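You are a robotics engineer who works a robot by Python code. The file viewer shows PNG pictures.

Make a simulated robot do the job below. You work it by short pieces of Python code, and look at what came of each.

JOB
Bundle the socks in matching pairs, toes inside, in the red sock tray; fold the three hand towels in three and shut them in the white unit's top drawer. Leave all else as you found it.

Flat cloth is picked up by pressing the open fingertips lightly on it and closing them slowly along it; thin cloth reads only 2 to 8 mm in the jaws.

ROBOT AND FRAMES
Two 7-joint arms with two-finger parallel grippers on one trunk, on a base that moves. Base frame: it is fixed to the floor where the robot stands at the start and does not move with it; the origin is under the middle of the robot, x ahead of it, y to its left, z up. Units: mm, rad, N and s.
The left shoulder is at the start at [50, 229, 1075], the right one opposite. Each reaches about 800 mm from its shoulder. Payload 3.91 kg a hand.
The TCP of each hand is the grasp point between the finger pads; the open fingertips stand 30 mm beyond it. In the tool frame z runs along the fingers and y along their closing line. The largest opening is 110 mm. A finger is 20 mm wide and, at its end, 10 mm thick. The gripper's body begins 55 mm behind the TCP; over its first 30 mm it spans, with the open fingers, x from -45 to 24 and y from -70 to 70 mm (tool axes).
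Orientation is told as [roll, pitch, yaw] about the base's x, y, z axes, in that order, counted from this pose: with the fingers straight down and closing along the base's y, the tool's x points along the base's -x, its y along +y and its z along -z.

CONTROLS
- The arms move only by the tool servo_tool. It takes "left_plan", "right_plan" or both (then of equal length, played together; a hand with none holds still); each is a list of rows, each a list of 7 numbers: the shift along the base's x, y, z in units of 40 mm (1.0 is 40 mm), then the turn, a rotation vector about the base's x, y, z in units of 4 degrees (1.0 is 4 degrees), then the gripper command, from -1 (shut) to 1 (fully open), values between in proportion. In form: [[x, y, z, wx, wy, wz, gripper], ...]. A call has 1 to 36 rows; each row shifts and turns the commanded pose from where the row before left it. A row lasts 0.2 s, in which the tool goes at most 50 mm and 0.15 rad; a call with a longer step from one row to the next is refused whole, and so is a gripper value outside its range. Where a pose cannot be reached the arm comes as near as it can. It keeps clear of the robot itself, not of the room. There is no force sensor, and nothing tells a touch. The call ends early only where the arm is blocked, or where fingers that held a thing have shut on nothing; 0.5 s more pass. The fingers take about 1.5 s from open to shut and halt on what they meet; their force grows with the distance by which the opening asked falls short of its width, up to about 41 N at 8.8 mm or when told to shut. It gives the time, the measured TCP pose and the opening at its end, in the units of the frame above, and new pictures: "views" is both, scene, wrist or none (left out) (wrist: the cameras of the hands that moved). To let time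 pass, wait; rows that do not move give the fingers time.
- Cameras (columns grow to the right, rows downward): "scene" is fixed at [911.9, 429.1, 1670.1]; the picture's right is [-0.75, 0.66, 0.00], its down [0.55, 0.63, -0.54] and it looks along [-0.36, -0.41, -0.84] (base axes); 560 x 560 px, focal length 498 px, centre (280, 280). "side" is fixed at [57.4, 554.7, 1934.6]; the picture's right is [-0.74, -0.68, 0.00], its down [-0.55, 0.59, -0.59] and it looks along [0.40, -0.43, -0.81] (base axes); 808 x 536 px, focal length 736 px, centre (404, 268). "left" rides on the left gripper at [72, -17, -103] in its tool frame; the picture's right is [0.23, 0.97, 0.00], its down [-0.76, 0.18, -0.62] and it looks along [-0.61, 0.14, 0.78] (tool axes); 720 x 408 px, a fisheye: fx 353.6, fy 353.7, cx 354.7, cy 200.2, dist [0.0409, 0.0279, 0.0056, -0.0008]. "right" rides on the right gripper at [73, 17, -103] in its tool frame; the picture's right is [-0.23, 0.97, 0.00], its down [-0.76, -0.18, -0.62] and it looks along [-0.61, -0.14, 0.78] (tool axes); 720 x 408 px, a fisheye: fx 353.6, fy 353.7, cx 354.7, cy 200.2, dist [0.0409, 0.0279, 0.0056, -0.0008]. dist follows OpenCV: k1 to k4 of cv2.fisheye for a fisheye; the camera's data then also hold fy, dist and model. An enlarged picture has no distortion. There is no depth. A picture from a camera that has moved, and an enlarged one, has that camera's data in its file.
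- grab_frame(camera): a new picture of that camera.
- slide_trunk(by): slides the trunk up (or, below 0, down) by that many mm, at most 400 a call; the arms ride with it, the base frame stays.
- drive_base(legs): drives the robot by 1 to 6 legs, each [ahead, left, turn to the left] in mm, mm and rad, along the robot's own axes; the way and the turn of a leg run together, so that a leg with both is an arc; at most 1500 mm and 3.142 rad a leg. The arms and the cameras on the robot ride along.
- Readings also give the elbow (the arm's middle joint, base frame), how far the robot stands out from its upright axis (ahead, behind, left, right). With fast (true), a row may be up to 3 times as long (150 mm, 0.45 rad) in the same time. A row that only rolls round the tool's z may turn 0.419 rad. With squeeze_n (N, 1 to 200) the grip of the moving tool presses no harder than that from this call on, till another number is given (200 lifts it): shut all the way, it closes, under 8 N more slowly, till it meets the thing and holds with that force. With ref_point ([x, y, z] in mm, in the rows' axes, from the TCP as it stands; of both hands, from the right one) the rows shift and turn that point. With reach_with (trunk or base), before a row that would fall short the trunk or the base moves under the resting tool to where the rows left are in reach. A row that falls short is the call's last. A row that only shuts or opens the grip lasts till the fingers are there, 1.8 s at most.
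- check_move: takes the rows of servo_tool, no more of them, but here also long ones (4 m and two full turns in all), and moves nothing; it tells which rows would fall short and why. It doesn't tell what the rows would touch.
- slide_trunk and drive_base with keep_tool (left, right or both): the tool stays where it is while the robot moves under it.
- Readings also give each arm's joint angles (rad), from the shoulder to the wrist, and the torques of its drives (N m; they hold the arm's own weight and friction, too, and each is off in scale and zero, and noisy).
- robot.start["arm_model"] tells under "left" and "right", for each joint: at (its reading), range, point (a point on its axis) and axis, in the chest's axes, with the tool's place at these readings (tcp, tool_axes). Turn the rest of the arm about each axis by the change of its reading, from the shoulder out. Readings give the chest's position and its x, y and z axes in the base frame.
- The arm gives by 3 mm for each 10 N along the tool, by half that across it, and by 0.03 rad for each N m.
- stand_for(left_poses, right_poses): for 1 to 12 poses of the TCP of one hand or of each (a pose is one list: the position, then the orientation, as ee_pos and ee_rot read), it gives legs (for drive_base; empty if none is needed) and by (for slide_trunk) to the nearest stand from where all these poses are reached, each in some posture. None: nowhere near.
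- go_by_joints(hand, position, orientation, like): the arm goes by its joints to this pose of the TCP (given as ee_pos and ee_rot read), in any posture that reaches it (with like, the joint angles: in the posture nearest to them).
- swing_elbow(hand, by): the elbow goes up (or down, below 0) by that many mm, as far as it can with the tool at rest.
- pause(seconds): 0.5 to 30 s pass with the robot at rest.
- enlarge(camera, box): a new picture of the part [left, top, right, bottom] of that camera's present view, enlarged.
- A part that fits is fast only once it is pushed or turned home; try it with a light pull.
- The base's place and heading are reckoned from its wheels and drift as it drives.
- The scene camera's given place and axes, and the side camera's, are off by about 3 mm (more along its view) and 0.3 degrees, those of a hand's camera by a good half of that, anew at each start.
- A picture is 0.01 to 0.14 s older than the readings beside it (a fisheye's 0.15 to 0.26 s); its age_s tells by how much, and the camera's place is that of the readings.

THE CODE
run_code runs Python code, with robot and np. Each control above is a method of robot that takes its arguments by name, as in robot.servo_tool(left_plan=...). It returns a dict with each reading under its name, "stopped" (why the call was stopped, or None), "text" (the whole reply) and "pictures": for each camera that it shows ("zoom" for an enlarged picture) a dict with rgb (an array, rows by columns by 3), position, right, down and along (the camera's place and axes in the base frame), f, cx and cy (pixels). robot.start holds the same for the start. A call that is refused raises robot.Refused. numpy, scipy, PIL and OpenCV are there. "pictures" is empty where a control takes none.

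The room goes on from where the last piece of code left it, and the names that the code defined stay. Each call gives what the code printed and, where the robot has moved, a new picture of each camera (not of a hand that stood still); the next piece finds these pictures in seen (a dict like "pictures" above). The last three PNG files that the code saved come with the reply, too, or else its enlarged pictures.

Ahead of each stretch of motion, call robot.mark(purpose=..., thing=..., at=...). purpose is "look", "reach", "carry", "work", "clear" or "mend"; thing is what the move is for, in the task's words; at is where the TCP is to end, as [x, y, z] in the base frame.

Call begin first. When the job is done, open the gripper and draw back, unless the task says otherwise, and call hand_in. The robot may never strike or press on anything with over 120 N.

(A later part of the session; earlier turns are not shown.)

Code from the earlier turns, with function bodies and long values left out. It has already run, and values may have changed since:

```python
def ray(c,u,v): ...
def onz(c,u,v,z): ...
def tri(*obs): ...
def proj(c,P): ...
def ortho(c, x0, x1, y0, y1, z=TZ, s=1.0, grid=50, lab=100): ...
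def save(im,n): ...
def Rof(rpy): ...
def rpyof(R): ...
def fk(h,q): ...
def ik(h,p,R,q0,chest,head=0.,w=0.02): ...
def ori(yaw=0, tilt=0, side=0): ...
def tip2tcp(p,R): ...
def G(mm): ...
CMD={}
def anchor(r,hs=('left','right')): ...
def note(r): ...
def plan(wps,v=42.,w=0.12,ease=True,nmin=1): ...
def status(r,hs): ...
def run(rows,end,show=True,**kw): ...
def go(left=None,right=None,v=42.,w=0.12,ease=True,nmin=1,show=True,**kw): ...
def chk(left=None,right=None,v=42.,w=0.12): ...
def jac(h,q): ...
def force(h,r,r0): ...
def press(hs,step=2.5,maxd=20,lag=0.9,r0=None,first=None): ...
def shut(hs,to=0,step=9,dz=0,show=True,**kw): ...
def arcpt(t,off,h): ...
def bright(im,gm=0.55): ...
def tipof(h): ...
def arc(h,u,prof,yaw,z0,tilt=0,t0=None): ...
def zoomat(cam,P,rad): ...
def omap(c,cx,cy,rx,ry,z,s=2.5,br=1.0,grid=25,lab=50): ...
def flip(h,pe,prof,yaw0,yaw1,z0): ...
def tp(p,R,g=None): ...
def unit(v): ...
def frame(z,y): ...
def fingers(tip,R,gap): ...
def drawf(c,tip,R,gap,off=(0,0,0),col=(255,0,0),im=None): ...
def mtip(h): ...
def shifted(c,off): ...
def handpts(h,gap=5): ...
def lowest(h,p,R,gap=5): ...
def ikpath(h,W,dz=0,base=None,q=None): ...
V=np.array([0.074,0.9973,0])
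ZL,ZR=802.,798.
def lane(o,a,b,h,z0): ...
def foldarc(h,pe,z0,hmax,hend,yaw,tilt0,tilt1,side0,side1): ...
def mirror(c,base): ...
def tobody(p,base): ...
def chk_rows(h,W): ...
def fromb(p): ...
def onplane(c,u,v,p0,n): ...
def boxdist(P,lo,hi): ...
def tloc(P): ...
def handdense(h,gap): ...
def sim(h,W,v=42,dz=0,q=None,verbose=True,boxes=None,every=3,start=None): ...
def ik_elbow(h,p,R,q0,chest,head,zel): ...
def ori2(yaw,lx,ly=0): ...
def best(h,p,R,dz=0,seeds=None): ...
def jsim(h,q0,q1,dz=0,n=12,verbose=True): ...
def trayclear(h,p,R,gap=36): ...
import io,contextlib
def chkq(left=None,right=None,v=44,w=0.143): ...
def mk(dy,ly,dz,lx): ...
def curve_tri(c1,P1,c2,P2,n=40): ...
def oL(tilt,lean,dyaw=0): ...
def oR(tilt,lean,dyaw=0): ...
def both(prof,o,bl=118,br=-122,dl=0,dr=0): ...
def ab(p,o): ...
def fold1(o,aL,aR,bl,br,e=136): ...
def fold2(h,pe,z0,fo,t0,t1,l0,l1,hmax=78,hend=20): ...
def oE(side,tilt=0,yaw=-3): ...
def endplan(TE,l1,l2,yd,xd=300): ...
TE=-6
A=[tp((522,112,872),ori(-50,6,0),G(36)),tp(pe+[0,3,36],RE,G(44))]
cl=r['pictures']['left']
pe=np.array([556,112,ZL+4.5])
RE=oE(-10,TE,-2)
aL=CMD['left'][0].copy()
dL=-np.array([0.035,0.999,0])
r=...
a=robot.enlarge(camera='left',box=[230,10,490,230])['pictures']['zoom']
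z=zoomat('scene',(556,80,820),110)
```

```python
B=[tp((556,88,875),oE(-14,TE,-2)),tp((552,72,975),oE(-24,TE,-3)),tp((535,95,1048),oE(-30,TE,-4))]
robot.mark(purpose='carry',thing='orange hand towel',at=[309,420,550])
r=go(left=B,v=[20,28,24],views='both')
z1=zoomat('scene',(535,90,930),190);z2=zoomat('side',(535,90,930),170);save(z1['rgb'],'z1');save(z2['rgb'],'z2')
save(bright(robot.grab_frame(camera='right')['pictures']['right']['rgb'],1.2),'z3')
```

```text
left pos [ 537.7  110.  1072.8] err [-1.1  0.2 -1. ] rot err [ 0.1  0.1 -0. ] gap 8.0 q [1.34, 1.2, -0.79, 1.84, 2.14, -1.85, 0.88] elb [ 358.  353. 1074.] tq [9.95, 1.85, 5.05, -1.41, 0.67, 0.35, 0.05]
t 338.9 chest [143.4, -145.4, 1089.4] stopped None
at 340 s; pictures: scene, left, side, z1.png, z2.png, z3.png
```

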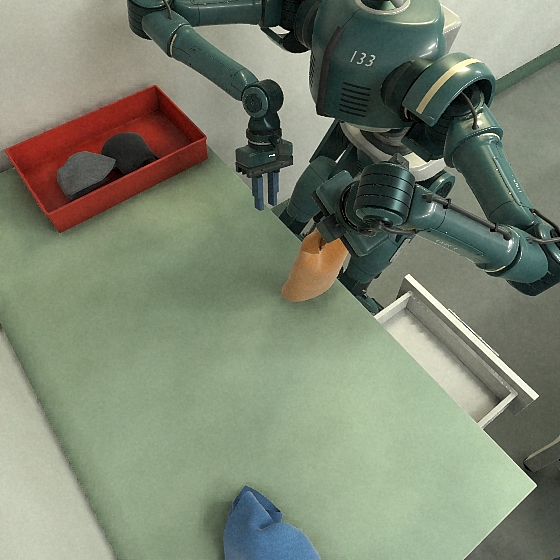

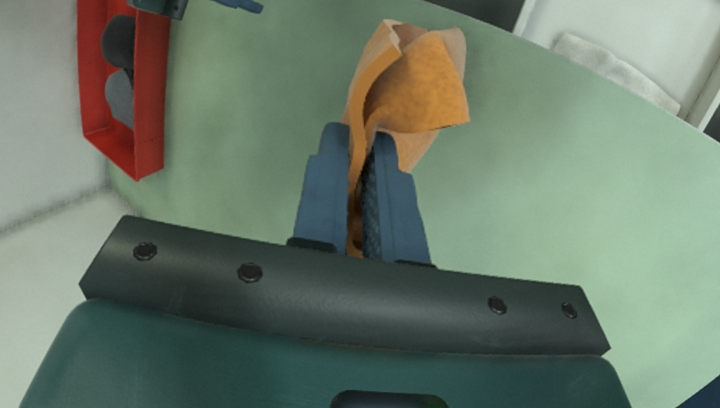

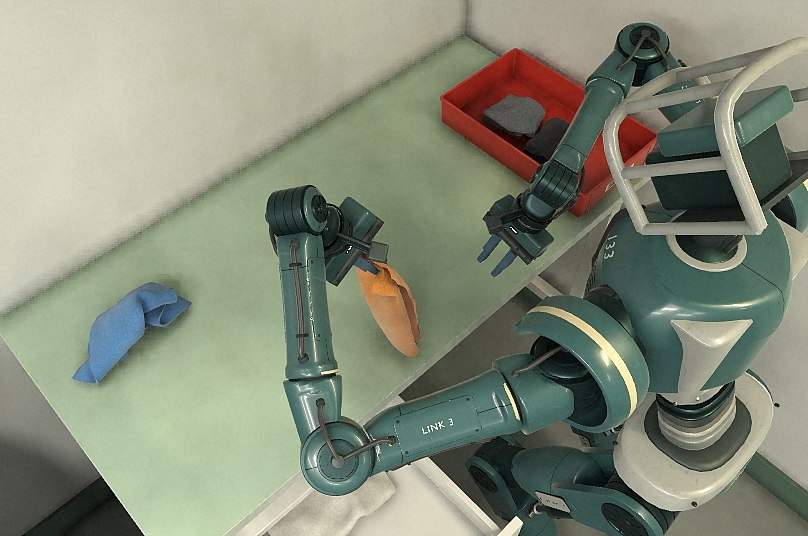

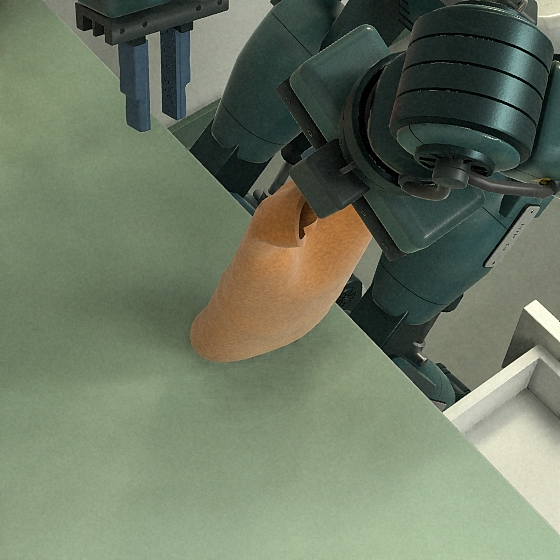

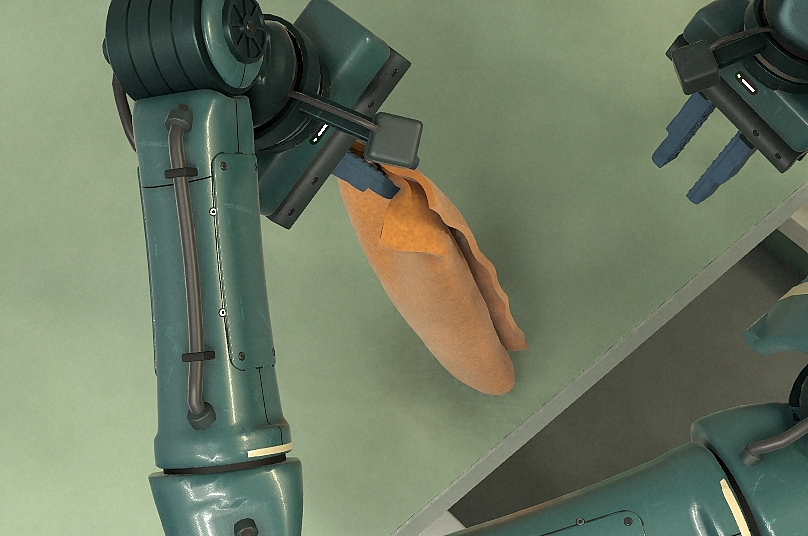

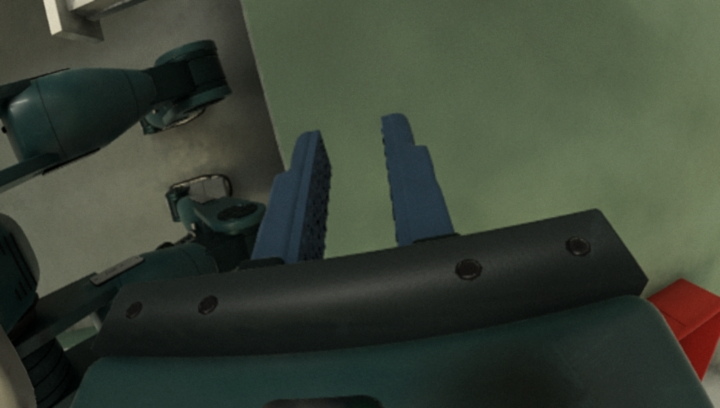

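```python
B=[tp((470,150,1054),oE(-33,TE,-4)),tp((375,205,1040),oE(-35,TE,-4)),tp((312,222,950),oE(-35,TE,-4)),tp((296,212,790),oE(-28,TE,-4))]
q=sim('left',B,every=2);t=chkq(left=B);print(t)
if 'every row' in t:
    robot.mark(purpose='carry',thing='orange hand towel',at=[309,420,550])
    r=go(left=B,v=28,views='both')
    z1=zoomat('scene',(296,230,640),210);z2=zoomat('side',(296,230,640),190);save(z1['rgb'],'z1');save(z2['rgb'],'z2')
```

```text
2 [ 494.4  131.6 1053.2] [1.29, 1.41, -0.75, 1.92, 2.27, -1.83, 0.78] 0.0 [ 298.6  377.1 1086.2] {'table': 244, 'unit': 457}
4 [ 425.8  179.2 1050.8] [1.3, 1.78, -0.84, 2.02, 2.44, -1.79, 0.54] 0.0 [ 190.5  387.9 1115.8] {'table': 243, 'unit': 459}
6 [ 360.7  209.7 1031.7] [1.38, 2.08, -1.02, 2.12, 2.5, -1.81, 0.31] 0.0 [ 101.9  367.6 1125.7] {'table': 240, 'unit': 455}
8 [314.2 221.8 958.7] [1.43, 2.3, -1.33, 2.24, 2.34, -1.72, 0.06] 0.0 [  41.7  337.6 1120.4] {'table': 204, 'unit': 405}
10 [301.3 221.7 881.9] [1.42, 2.33, -1.6, 2.31, 2.11, -1.53, -0.05] 0.0 [  32.5  331.5 1118.5] {'table': 158, 'unit': 346}
12 [296.2 215.  807.9] [1.4, 2.27, -1.86, 2.32, 1.89, -1.29, -0.07] 0.0 [  46.8  341.4 1114.9] {'table': 125, 'unit': 291}
13 [296. 212. 790.] [1.4, 2.24, -1.93, 2.32, 1.83, -1.23, -0.06] 0.0 [  54.1  346.  1112.9] {'table': 120, 'unit': 279}
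worst {'table': 120, 'unit': 279} err 0.0 elbow ymin 332
every row is in reach
left pos [299.1 225.3 814.5] err [-0.6 -0.6 -1.8] rot err [-0.6  0.1 -0.1] gap 8.0 q [1.33, 2.22, -1.91, 2.31, 1.86, -1.18, -0.08] elb [  61.  349. 1124.] tq [-1.83, 3.33, 4.05, 0.88, 0.53, -0.2, 0.0]
t 345.1 chest [143.2, -145.3, 1089.6] stopped None
at 345 s; pictures: scene, left, side, z1.png, z2.png
```

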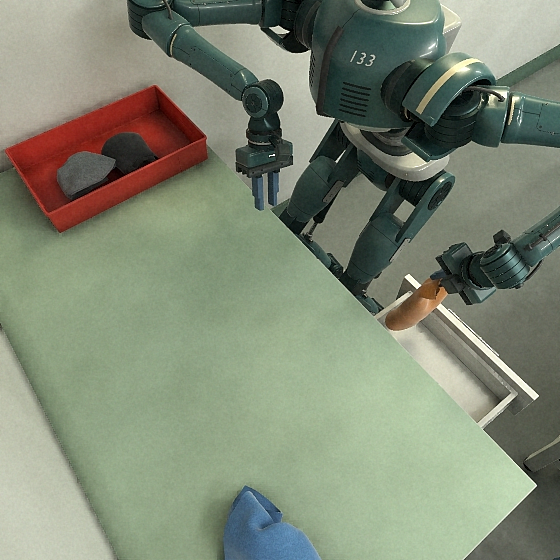

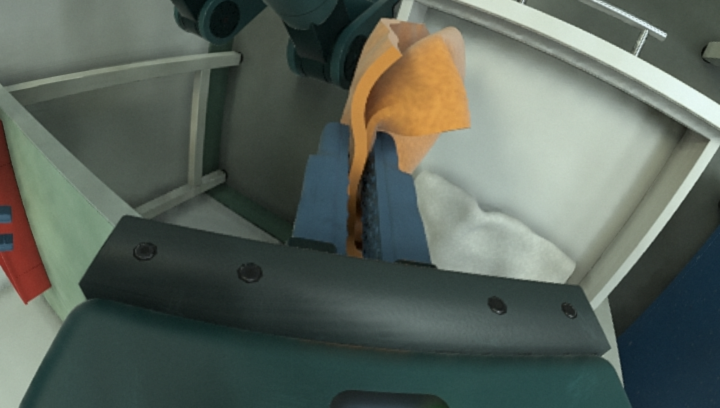

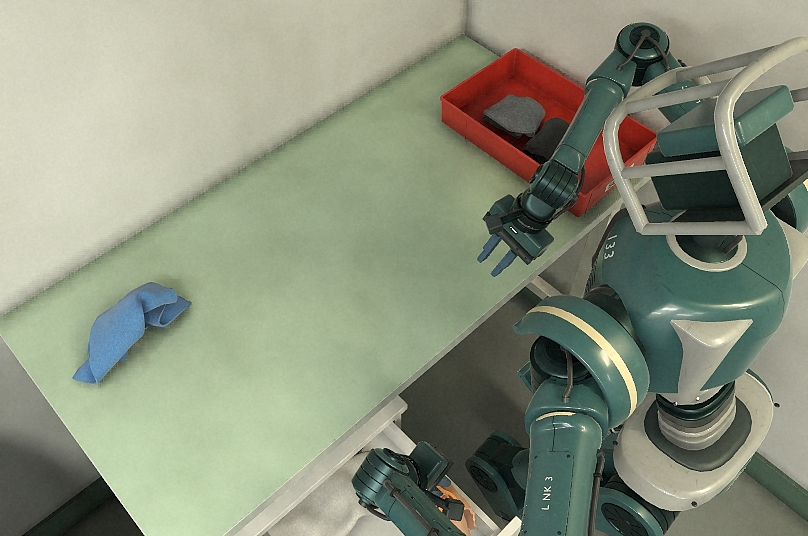

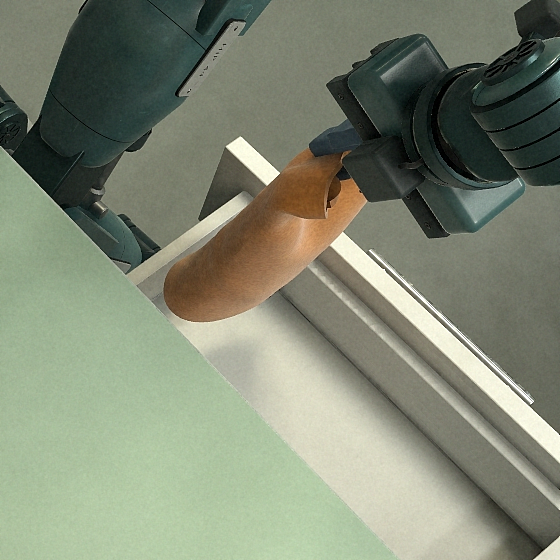

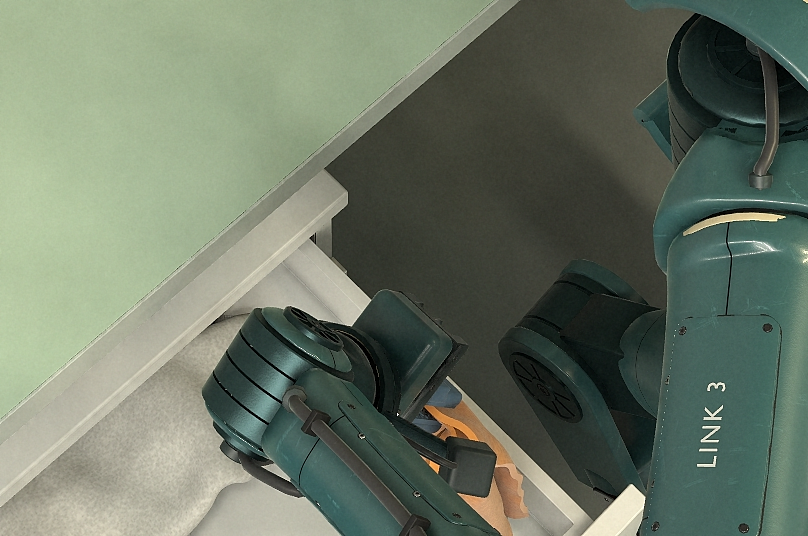

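```python
print(onz(z1,165,300,560),onz(z1,200,321,560),onz(z1,250,308,560),onz(z2,527,516,560),onz(z2,508,535,560))
cl=seen['left'];print(onz(cl,385,20,560),onz(cl,462,30,560),onz(cl,408,172,560),mtip('left')[0])
xd=300
C=[tp((xd-6,200,745),oE(-25,TE,-4)),tp((xd-3,232,708),oE(-24,TE,-4)),tp((xd+2,298,644),oE(-22,TE,-4)),tp((xd+7,370,582),oE(-20,TE,-4)),tp((xd+10,416,548),oE(-19,TE,-4)),tp((xd+10,412,519),oE(-18,TE,-4))]
q=sim('left',C,every=1);print(chkq(left=C,v=24))
```

```text
[328.6 165.8 560. ] [322.  195.7 560. ] [284.7 213.5 560. ] [239.2 161.6 560. ] [240.7 180.7 560. ]
[248.1 122.  560. ] [237.1 202.  560. ] [400.5 191.9 560. ] [295.3 211.2 788.3]
1 [294.5 202.  767.9] [1.32, 2.18, -1.98, 2.33, 1.77, -1.09, -0.02] 0.0 [  72.3  355.3 1121.5] {'table': 118, 'unit': 264}
2 [294.3 203.3 735.3] [1.32, 2.1, -2.09, 2.29, 1.67, -0.98, 0.02] 0.0 [  92.4  365.1 1115.2] {'table': 115, 'unit': 245}
3 [297.4 236.4 703.4] [1.34, 2.04, -2.17, 2.14, 1.7, -0.93, -0.09] 0.0 [ 108.3  371.8 1106.8] {'table': 111, 'unit': 225}
4 [299.8 267.2 672.7] [1.38, 1.97, -2.27, 1.99, 1.76, -0.87, -0.2] 0.0 [ 127.1  378.1 1097.4] {'table': 103, 'unit': 205}
5 [302.1 299.  643.1] [1.43, 1.89, -2.38, 1.83, 1.85, -0.81, -0.33] 0.0 [ 149.4  383.6 1087.1] {'table': 94, 'unit': 189}
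6 [304.4 331.5 614.1] [1.5, 1.78, -2.54, 1.65, 2.01, -0.75, -0.5] 0.1 [ 179.7  387.9 1077.2] {'table': 89, 'unit': 176}
7 [306.6 364.8 586.2] [1.29, 1.59, -2.54, 1.45, 2.42, -0.63, -0.81] 0.1 [ 236.9  388.2 1071.9] {'table': 88, 'unit': 167}
8 [309.4 406.1 561.5] [1.02, 1.42, -2.45, 1.2, 2.83, -0.68, -1.12] 0.1 [ 275.7  379.8 1046. ] {'table': 88, 'unit': 162}
9 [310.  415.9 537.4] [0.65, 1.36, -2.09, 1.06, 2.83, -0.7, -1.14] 0.2 [ 276.2  374.3 1018.2] {'table': 90, 'unit': 159}
10 [310. 412. 519.] [0.54, 1.31, -1.98, 1.01, 2.83, -0.69, -1.14] 0.0 [ 277.4  369.4 1001.1] {'table': 93, 'unit': 157}
worst {'table': 88, 'unit': 157} err 0.2 elbow ymin 355
every row is in reach
at 346 s; pictures: scene, side
```

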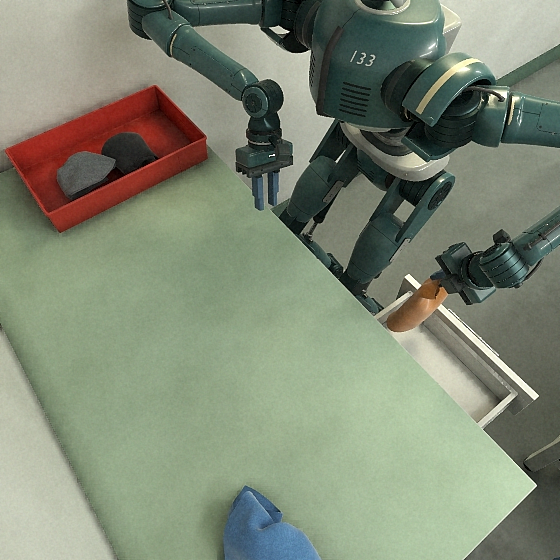

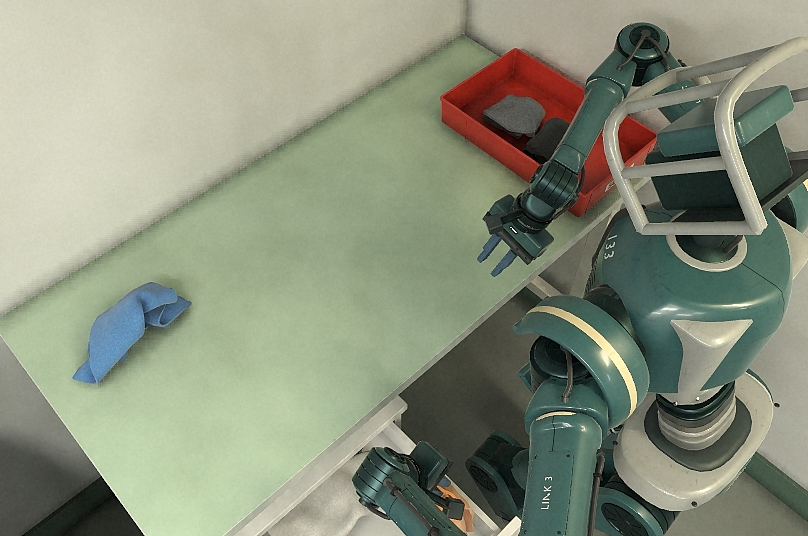

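```python
xd=304
C=[tp((xd-2,205,765),oE(-26,TE,-4)),tp((xd-2,191,738),oE(-24,TE,-4)),tp((xd,226,704),oE(-23,TE,-4)),tp((xd+4,291,642),oE(-22,TE,-4)),tp((xd+8,356,580),oE(-20,TE,-4)),tp((xd+11,399,545),oE(-19,TE,-4)),tp((xd+12,411,520),oE(-18,TE,-4))]
t=chkq(left=C,v=22);print(t)
if 'every row' in t:
    robot.mark(purpose='carry',thing='orange hand towel',at=C[-1][0].tolist())
    r=go(left=C,v=[16,16,20,25,25,20,14],views='both')
    z1=zoomat('scene',(300,300,520),190);z2=zoomat('side',(380,270,520),190);save(z1['rgb'],'z1');save(z2['rgb'],'z2')
    save(omap(r['pictures']['left'],370,310,170,190,512,s=2,br=1.15),'o1')
```

```text
every row is in reach
left pos [319.6 418.9 547.3] err [-0.  -1.1 -1.1] rot err [-0.1  0.   0.2] gap 7.8 q [0.52, 1.31, -1.93, 1.01, 2.78, -0.7, -1.1] elb [ 276.  370. 1000.] tq [2.7, 13.54, 1.02, -2.43, 0.11, -0.09, -0.01]
t 350.9 chest [143.2, -145.3, 1089.3] stopped None
at 351 s; pictures: scene, left, side, z1.png, z2.png, o1.png
```

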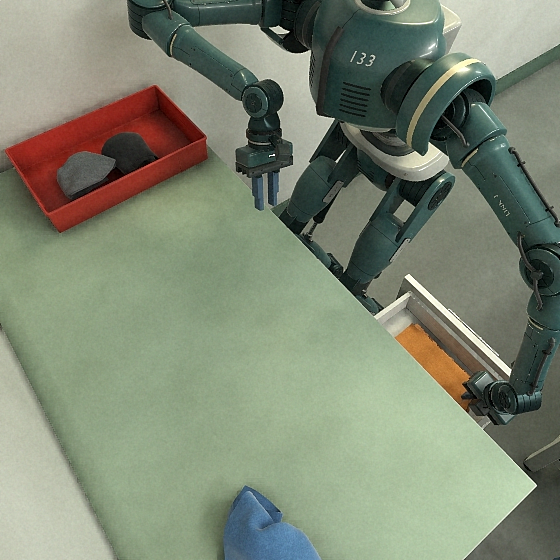

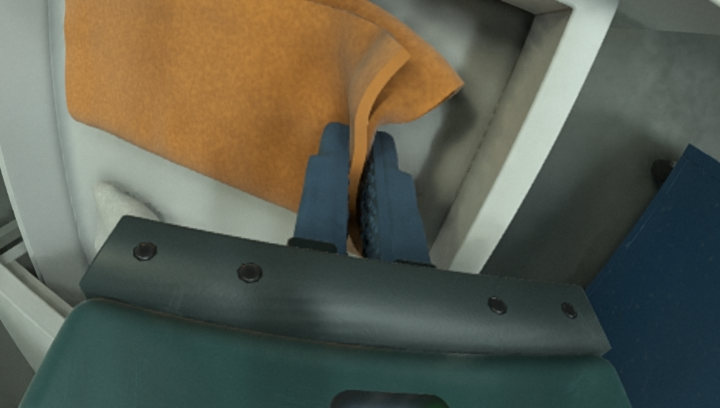

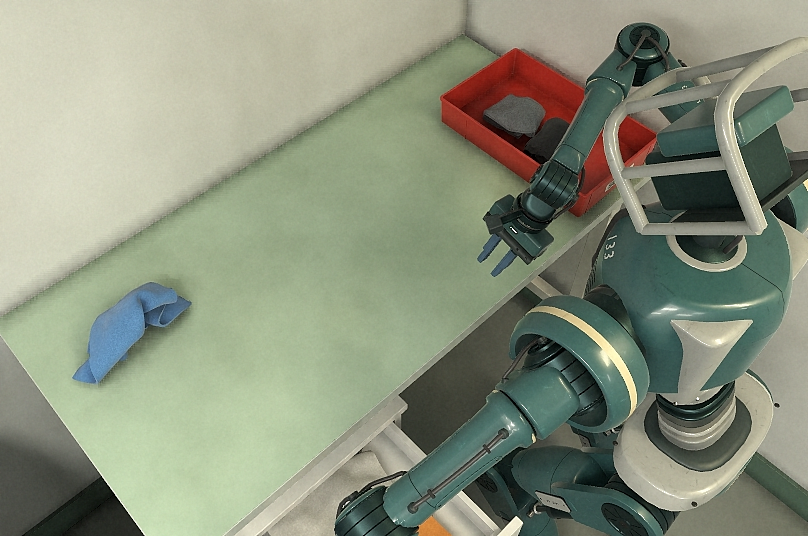

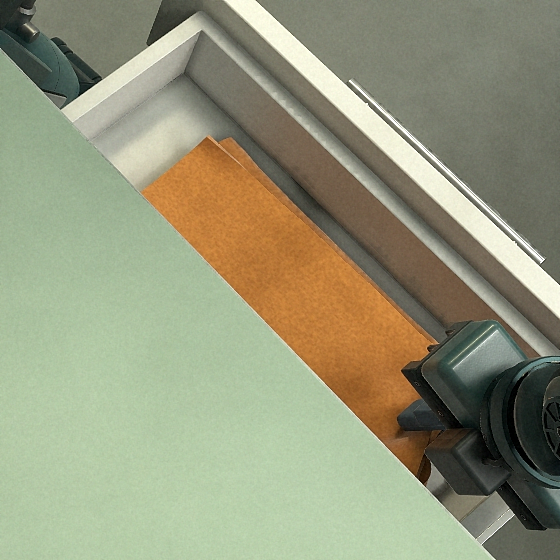

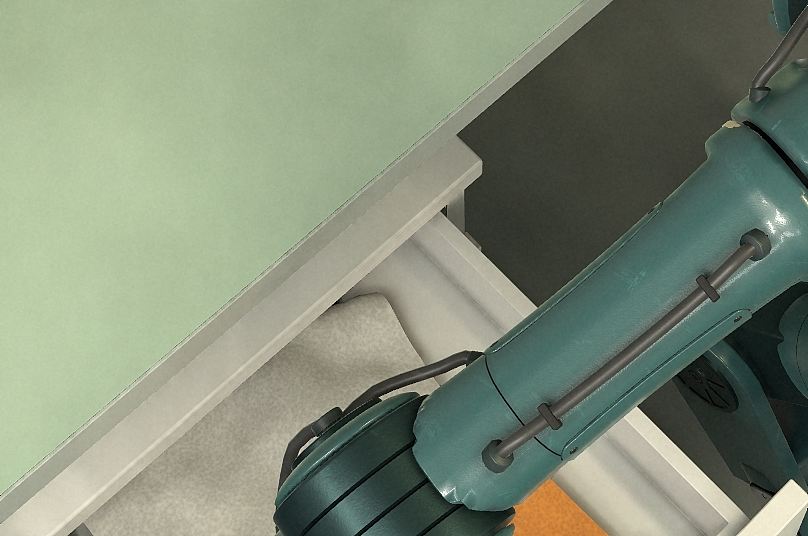

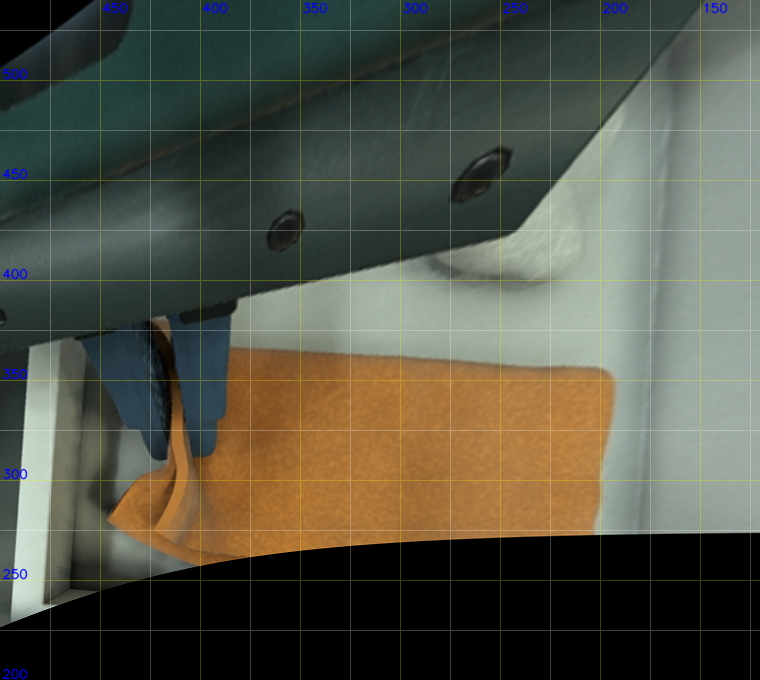

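```python
t0=tipof('left');R0_=CMD['left'][1]
W=[tp(t0+[0,0,4],R0_,G(22)),tp(t0+V*11+[0,0,7],oE(-18,TE,-4),G(22)),tp(t0+V*10+[0,0,45],oE(-18,TE,-4),G(24)),tp((330,335,615),oE(-18,14,-10),G(34))]
q=sim('left',W,every=2);t=chkq(left=W);print(t)
if 'every row' in t:
    robot.mark(purpose='clear',thing='orange hand towel',at=W[-1][0].tolist())
    r=go(left=W,v=[1.3,7,20,32],ease=False,views='both')
    cl=r['pictures']['left']
    save(omap(cl,440,300,210,190,514,s=2,br=1.25),'o1')
    z1=zoomat('scene',(300,300,520),190);save(z1['rgb'],'z1')
```

```text
2 [316.7 421.2 561.3] [0.6, 1.45, -1.92, 1.14, 2.65, -0.73, -1.02] 0.0 [ 260.9  381.5 1038.4] {'table': 82, 'unit': 156}
4 [323.4 388.9 603.1] [0.63, 1.65, -1.91, 1.45, 2.74, -0.55, -1.23] 0.0 [ 226.   389.4 1090.3] {'table': 110, 'unit': 169}
6 [330. 335. 615.] [0.83, 1.73, -2.1, 1.68, 2.83, -0.37, -1.43] 0.1 [ 203.5  389.3 1104.6] {'table': 120, 'unit': 171}
worst {'table': 82, 'unit': 151} err 0.1 elbow ymin 371
every row is in reach
left pos [324.3 344.6 641.8] err [-0.5 -0.7 -0.9] rot err [-0.2  0.3  0.3] gap 33.6 q [0.74, 1.73, -2.03, 1.69, 2.87, -0.37, -1.45] elb [ 207.  389. 1105.] tq [0.76, 10.05, 1.52, -0.99, 0.17, -0.29, -0.07]
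t 353.6 chest [143.4, -145.3, 1088.8] stopped None
at 354 s; pictures: scene, left, side, o1.png, z1.png
```

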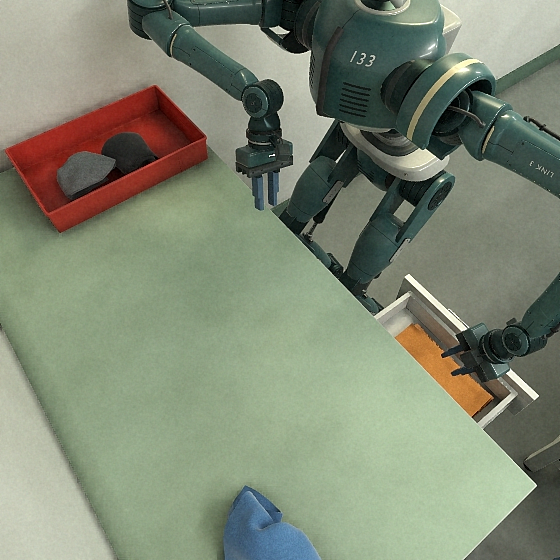

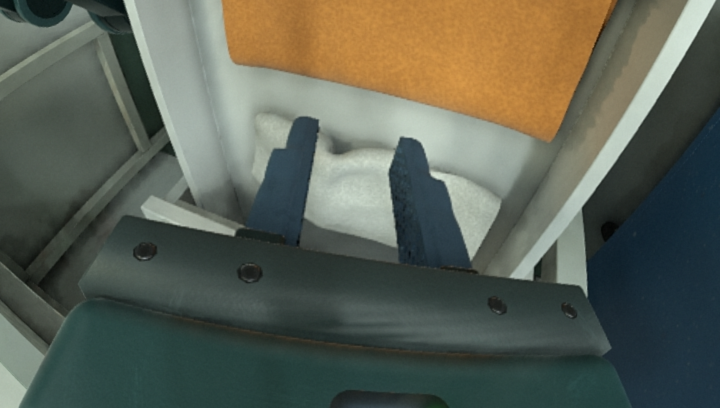

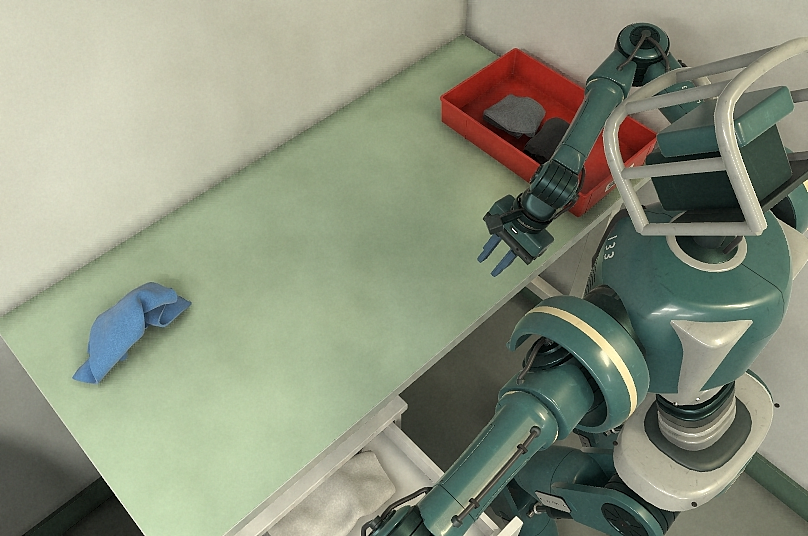

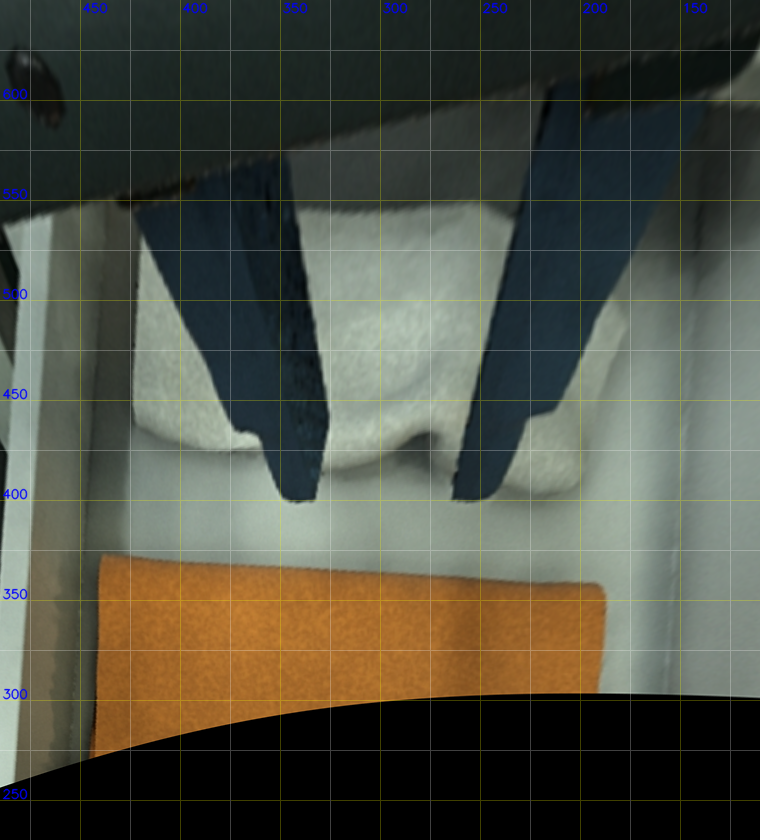

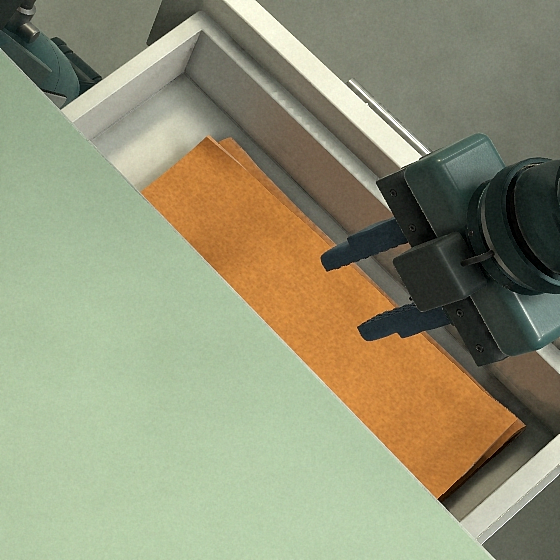

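```python
a=robot.enlarge(camera='left',box=[235,90,515,290])['pictures']['zoom'];save(np.ascontiguousarray(bright(a['rgb'],1.1)[::-1,::-1]),'z1')
zw=zoomat('side',(475,290,515),140)
g=zw['rgb'].astype(float);g=np.clip((g-90)*2.0,0,255).astype(np.uint8);save(g,'z2')
print(a['rgb'].shape)
```

```text
(720, 720, 3)
at 354 s; pictures: z1.png, z2.png
```

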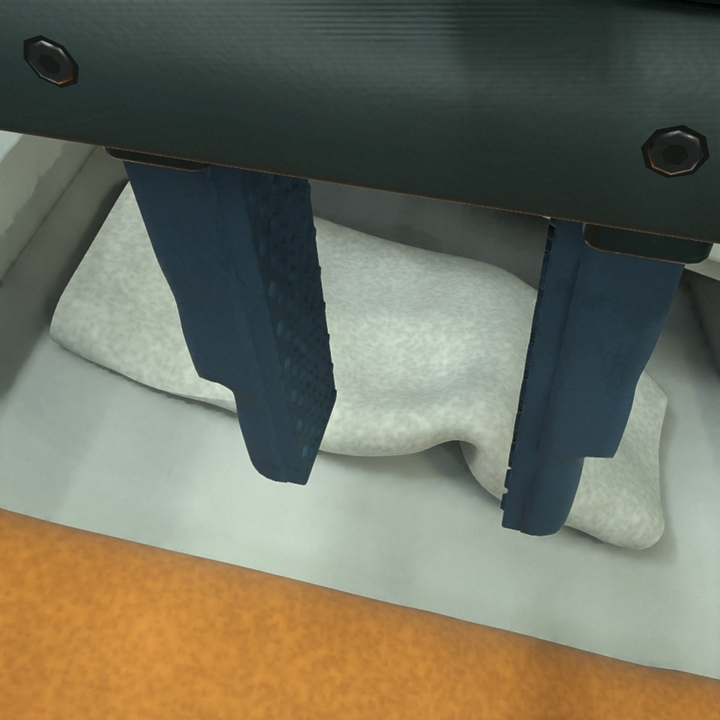

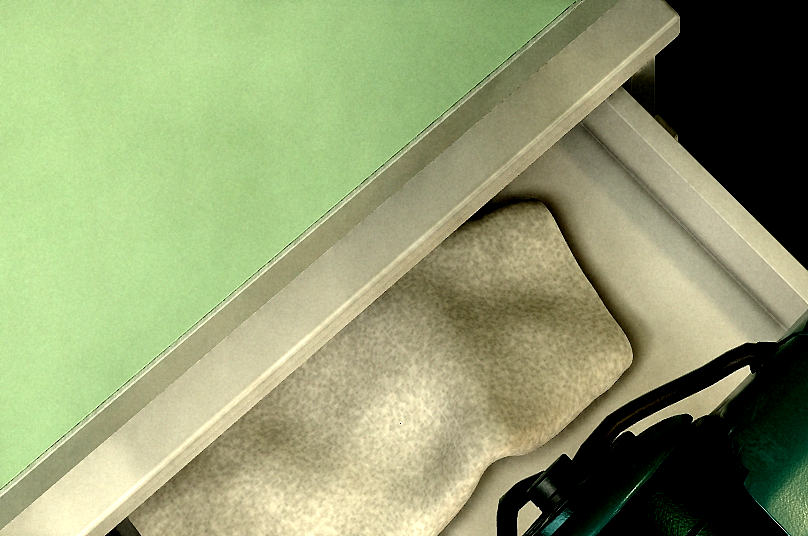

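```python
zw=zoomat('side',(475,290,515),140)
print([np.round(onz(zw,u,v,512)) for u,v in((633,360),(590,275),(545,202),(490,212))])
a=robot.enlarge(camera='left',box=[235,90,515,290])['pictures']['zoom']
print(tri((zw,631,362),(a,719-658,719-543)),tri((zw,545,202),(a,719-668,719-395)))
print([np.round(onz(a,719-u,719-v,512)) for u,v in((660,540),(660,470),(668,395))])
RW_=ori(-13,20,10);pw=np.array([449,203,509.])
A=[tp((385,265,600),ori(-12,19,-2),G(44)),tp(pw+[-14,-4,42],RW_,G(44)),tp(pw,RW_,G(44))]
q=sim('left',A,every=1);print(chkq(left=A,v=30),lowest('left',A[-1][0],RW_,44))
B=[tp((440,225,570),ori(-10,20,0)),tp((420,225,660),ori(-6,20,-14)),tp((405,205,755),ori(-4,20,-26))]
q=sim('left',B,every=1,q=q,start=[A[-1][0],A[-1][1],-1]);print(chkq(left=A+B,v=30))
```

```text
[array([407., 200., 512.]), array([453., 182., 512.]), array([496., 170., 512.]), array([513., 193., 512.])]
(array([407. , 202.2, 514.2]), [0.8, 0.8]) (array([498.1, 169.3, 507.3]), [0.6, 0.6])
[array([411., 200., 512.]), array([446., 191., 512.]), array([493., 174., 512.])]
1 [340.6 321.4 614. ] [0.71, 1.73, -1.99, 1.77, 2.82, -0.25, -1.4] 0.0 [ 209.2  389.2 1106.9] {'table': 111, 'unit': 160}
2 [358.3 298.7 609.9] [0.43, 1.69, -1.73, 1.88, 2.78, -0.02, -1.34] 0.3 [ 224.8  389.1 1104.3] {'table': 97, 'unit': 140}
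3 [378.8 272.8 602.5] [-0.31, 1.64, -1.01, 1.97, 2.83, 0.24, -1.36] 1.7 [ 247.1  387.7 1091. ] {'table': 83, 'unit': 118}
4 [398.8 243.8 591.9] [1.22, 1.5, -2.54, 2.01, 2.83, 0.47, -1.36] 7.7 [ 261.7  384.4 1061.6] {'table': 69, 'unit': 96}
5 [418.6 212.2 573.6] [1.16, 1.28, -2.54, 2.0, 2.83, 0.69, -1.22] 9.5 [ 319.5  365.  1033.9] {'table': 59, 'unit': 74}
6 [435.5 199.  550.1] [1.11, 1.11, -2.54, 1.92, 2.83, 0.81, -1.1] 12.9 [ 358.   340.5 1007.4] {'table': 58, 'unit': 57}
7 [444.8 200.2 525. ] [1.07, 1.02, -2.54, 1.81, 2.83, 0.77, -1.02] 12.0 [374.  325.2 991.9] {'table': 51, 'unit': 48}
8 [449. 203. 509.] [1.05, 0.97, -2.54, 1.74, 2.83, 0.75, -0.98] 11.0 [381.4 316.  982. ] {'table': 42, 'unit': 44}
worst {'table': 42, 'unit': 44} err 12.9 elbow ymin 316
left hand would fall short: row 5, 6, 7, 8, 9, 10 (row 5: joint 1, 5 at its end (1 is at the shoulder); short by 25.0 mm and 0.052 rad; another posture of the arm reaches the last pose; with reach_with the robot looks for a place from which the rows are in reach) {'tip': 500, 'body': 568, 'cam': 584, 'wrist': 692}
1 [446.9 211.8 526.2] [1.1, 1.06, -2.54, 1.79, 2.83, 0.68, -1.03] 8.5 [ 366.7  333.2 1001. ] {'table': 47, 'unit': 49}
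2 [442.3 223.  556.3] [1.19, 1.23, -2.54, 1.87, 2.83, 0.54, -1.13] 7.2 [ 332.7  359.  1030.9] {'table': 50, 'unit': 54}
3 [435.3 226.  593.4] [1.29, 1.43, -2.54, 1.96, 2.83, 0.38, -1.25] 10.5 [ 281.6  380.1 1057.9] {'table': 38, 'unit': 61}
4 [426.  226.2 632.1] [-0.93, 1.8, -0.32, 2.05, 2.83, 0.24, -1.11] 0.7 [ 297.6  376.6 1111.7] {'table': 36, 'unit': 83}
5 [418.  224.1 671.1] [-0.38, 1.84, -0.82, 2.12, 2.71, 0.08, -0.99] 0.3 [ 271.8  378.3 1146.2] {'table': 32, 'unit': 113}
6 [411.4 217.5 710. ] [0.02, 1.91, -1.14, 2.18, 2.77, -0.07, -1.05] 0.2 [ 241.   376.3 1174.3] {'table': 27, 'unit': 147}
7 [407.1 209.8 739.3] [0.16, 1.98, -1.24, 2.22, 2.83, -0.18, -1.09] 0.0 [ 222.9  371.  1194.5] {'table': 30, 'unit': 173}
8 [405. 205. 755.] [0.22, 2.02, -1.27, 2.24, 2.83, -0.24, -1.08] 0.0 [ 213.3  367.5 1204.4] {'table': 33, 'unit': 187}
worst {'table': 27, 'unit': 49} err 10.5 elbow ymin 333
left hand would fall short: row 5, 6, 7, 8, 9 (row 5: joint 1, 5 at its end (1 is at the shoulder); short by 34.0 mm and 0.07 rad; another posture of the arm reaches the last pose; with reach_with the robot looks for a place from which the rows are in reach)
at 354 s; pictures: scene, side, 467_zoom.png, 468_zoom.png
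```

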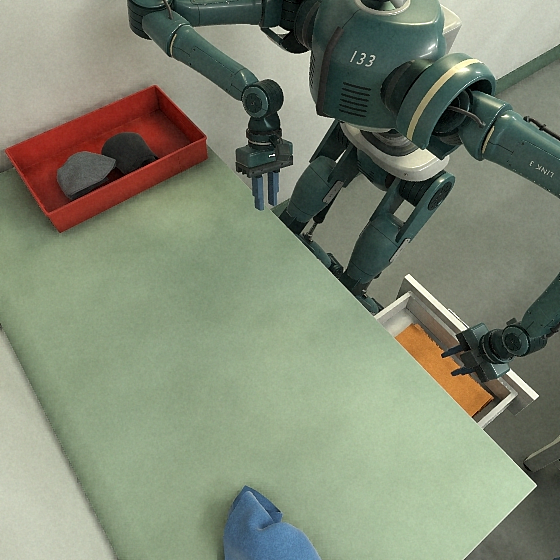

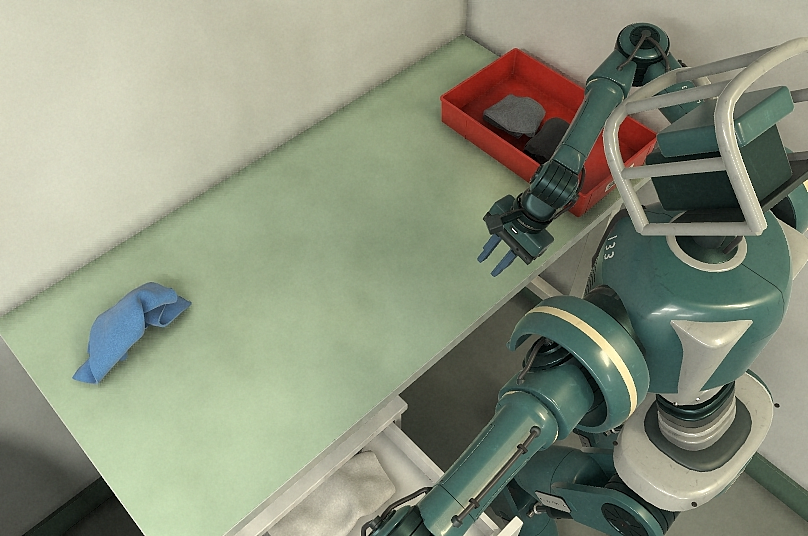

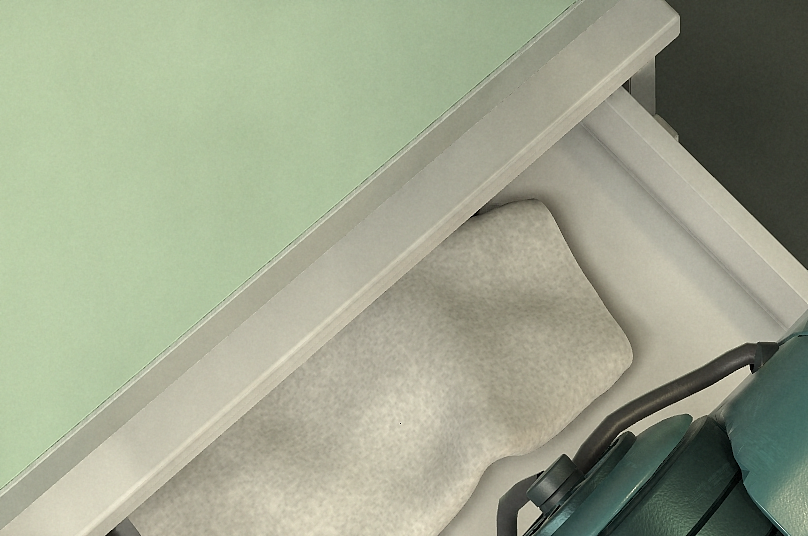

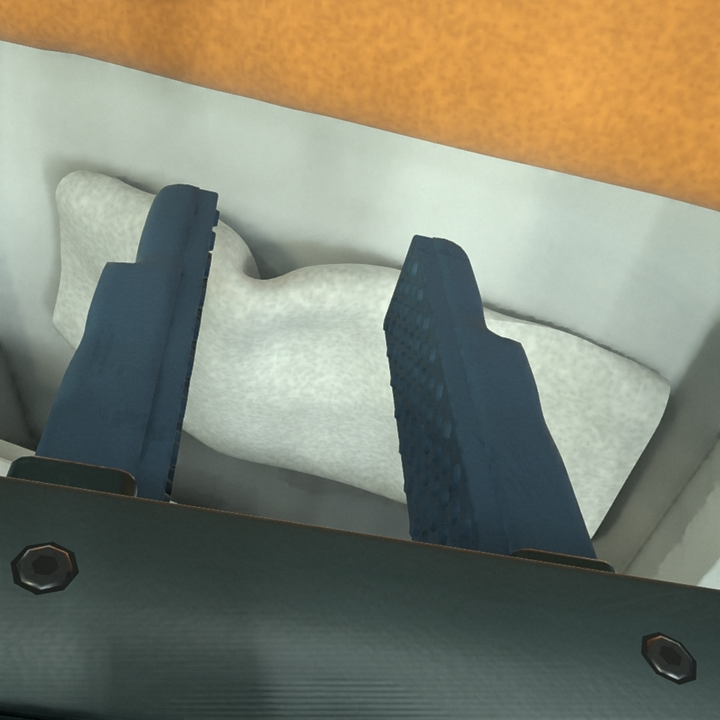

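```python
RW_=ori(-15,20,10);pw=np.array([457,202,509.])
def wplan(t1,s1,sl,se):
    A=[tp((335,305,612),ori(-10,t1,s1),G(38)),tp((385,240,596),ori(-13,t1+8,10),G(44)),tp(pw+[-14,-4,42],RW_,G(44)),tp(pw,RW_,G(44))]
    B=[tp((442,212,570),ori(-10,20,6),G(0)),tp((420,208,660),ori(-6,20,sl*.7)),tp((408,198,752),ori(-4,20,sl))]
    C=[tp((416,188,735),ori(-4,20,sl)),tp((424,226,700),ori(-4,20,sl*.8+se*.2)),tp((432,290,640),ori(-4,20,sl*.4+se*.6)),tp((438,352,580),ori(-4,20,se)),tp((441,392,545),ori(-4,20,se)),tp((442,403,520),ori(-4,20,se))]
    return A,B,C
for t1,s1 in ((-4,-4),(0,2)):
  for sl,se in ((-15,-10),(-8,5),(0,10),(0,0),(-20,-20)):
    A,B,C=wplan(t1,s1,sl,se)
    buf=io.StringIO()
    with contextlib.redirect_stdout(buf): q=sim('left',A+B+C,verbose=False,v=30)
    print(t1,s1,sl,se,np.round(q,1).tolist(),buf.getvalue().strip(),'|',chkq(left=A+B+C,v=36)[:130])
```

```text
-4 -4 -15 -10 [-0.3, 1.2, -0.7, 1.1, -0.7, 0.5, 2.0] worst {'table': 20, 'unit': 35} err 1.1 elbow ymin 347 | every row is in reach
-4 -4 -8 5 [0.3, 1.4, -1.5, 1.3, 0.2, -0.1, 1.4] worst {'table': 24, 'unit': 35} err 0.3 elbow ymin 347 | every row is in reach
-4 -4 0 10 [0.2, 1.3, -1.4, 1.4, 0.1, -0.2, 1.5] worst {'table': 24, 'unit': 35} err 13.1 elbow ymin 347 | left hand would fall short: row 16 (row 16: joint 4 at its end (1 is at the shoulder); short by 10.0 mm and 0.0 rad; another postu
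-4 -4 0 0 [0.5, 1.3, -1.7, 1.3, 0.5, 0.1, 1.1] worst {'table': 25, 'unit': 35} err 13.6 elbow ymin 347 | left hand would fall short: row 16 (row 16: joint 4 at its end (1 is at the shoulder); short by 10.0 mm and 0.0 rad; another postu
-4 -4 -20 -20 [-0.1, 1.1, -0.6, 0.8, -0.7, 0.8, 1.9] worst {'table': 18, 'unit': 35} err 0.3 elbow ymin 347 | every row is in reach
0 2 -15 -10 [-0.3, 1.2, -0.7, 1.1, -0.7, 0.5, 2.0] worst {'table': 20, 'unit': 35} err 1.3 elbow ymin 346 | every row is in reach
0 2 -8 5 [0.3, 1.4, -1.5, 1.3, 0.1, -0.1, 1.5] worst {'table': 24, 'unit': 35} err 0.6 elbow ymin 346 | every row is in reach
0 2 0 10 [0.3, 1.3, -1.5, 1.4, 0.0, -0.2, 1.5] worst {'table': 24, 'unit': 35} err 12.4 elbow ymin 346 | left hand would fall short: row 16 (row 16: joint 4 at its end (1 is at the shoulder); short by 9.0 mm and 0.0 rad; another postur
0 2 0 0 [0.5, 1.3, -1.7, 1.3, 0.5, 0.1, 1.1] worst {'table': 25, 'unit': 35} err 13.0 elbow ymin 346 | left hand would fall short: row 17 (row 17: joint 4 at its end (1 is at the shoulder); short by 8.0 mm and 0.0 rad; another postur
0 2 -20 -20 [-0.1, 1.1, -0.6, 0.8, -0.7, 0.8, 1.9] worst {'table': 18, 'unit': 35} err 0.6 elbow ymin 346 | every row is in reach
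at 354 s; pictures: scene, side
```

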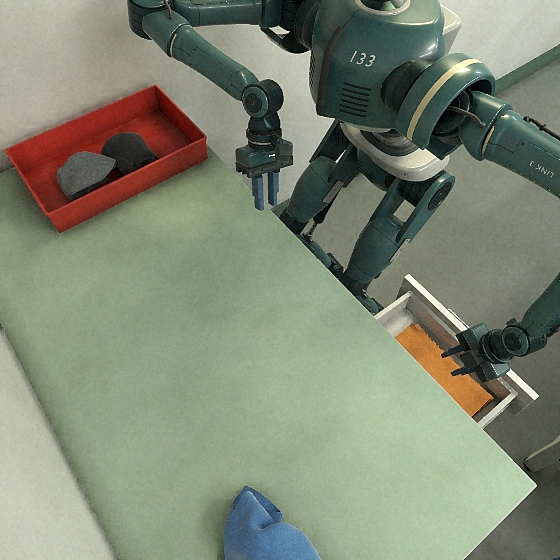

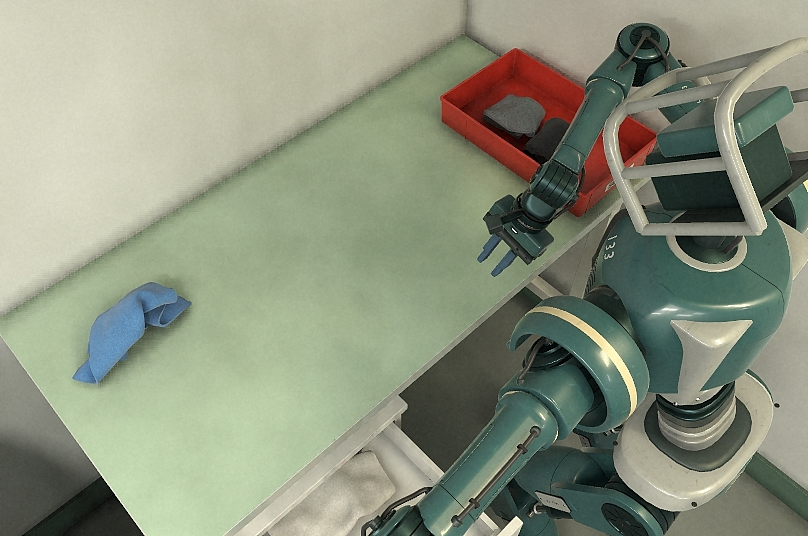

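```python
A,B,C=wplan(-4,-4,-15,-10)
q=sim('left',A,every=2,v=30);t=chkq(left=A[:3],v=28,w=0.12);print(t)
if 'every row' in t:
    robot.mark(purpose='mend',thing='white hand towel',at=A[-1][0].tolist())
    r=go(left=A[:3],v=28,views='both')
    cl=r['pictures']['left']
    save(omap(cl,470,220,100,100,512,s=3.5,br=1.2,grid=10,lab=50),'o1')
    a=robot.enlarge(camera='left',box=[230,0,560,230])['pictures']['zoom'];save(np.ascontiguousarray(bright(a['rgb'],1.1)[::-1,::-1]),'z1')
```

```text
2 [329.5 327.8 613.5] [0.41, 1.72, -1.68, 1.8, 2.2, -0.26, -0.73] 0.3 [ 222.2  388.6 1113.2] {'table': 105, 'unit': 169}
4 [334.9 305.4 612. ] [0.44, 1.66, -1.57, 1.94, 1.24, -0.55, 0.32] 0.1 [ 231.3  389.  1097.1] {'table': 64, 'unit': 155}
6 [366.2 260.2 603.2] [0.46, 1.54, -1.57, 2.08, 0.65, -0.75, 0.9] 0.1 [ 248.3  386.4 1062.2] {'table': 52, 'unit': 130}
8 [408.8 218.4 582.6] [0.43, 1.37, -1.55, 2.06, 0.32, -0.87, 1.16] 0.0 [ 268.9  375.1 1014.3] {'table': 41, 'unit': 83}
10 [447.1 198.1 542.4] [0.36, 1.22, -1.52, 1.89, 0.05, -0.78, 1.34] 0.0 [278.1 358.8 971.5] {'table': 40, 'unit': 44}
12 [457. 202. 509.] [0.35, 1.13, -1.52, 1.74, 0.03, -0.72, 1.35] 0.0 [284.6 346.5 948.8] {'table': 46, 'unit': 35}
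worst {'table': 39, 'unit': 35} err 0.3 elbow ymin 347
every row is in reach
left pos [431.  194.9 576.9] err [-0.9 -0.7 -1.9] rot err [ 0.   0.4 -0.1] gap 44.8 q [0.15, 1.23, -1.27, 1.93, 0.08, -0.8, 1.23] elb [257. 362. 968.] tq [3.36, 9.94, 2.75, 2.71, -0.37, 0.0, 0.05]
t 356.3 chest [143.5, -145.3, 1088.8] stopped None
at 356 s; pictures: scene, left, side, o1.png, z1.png
```

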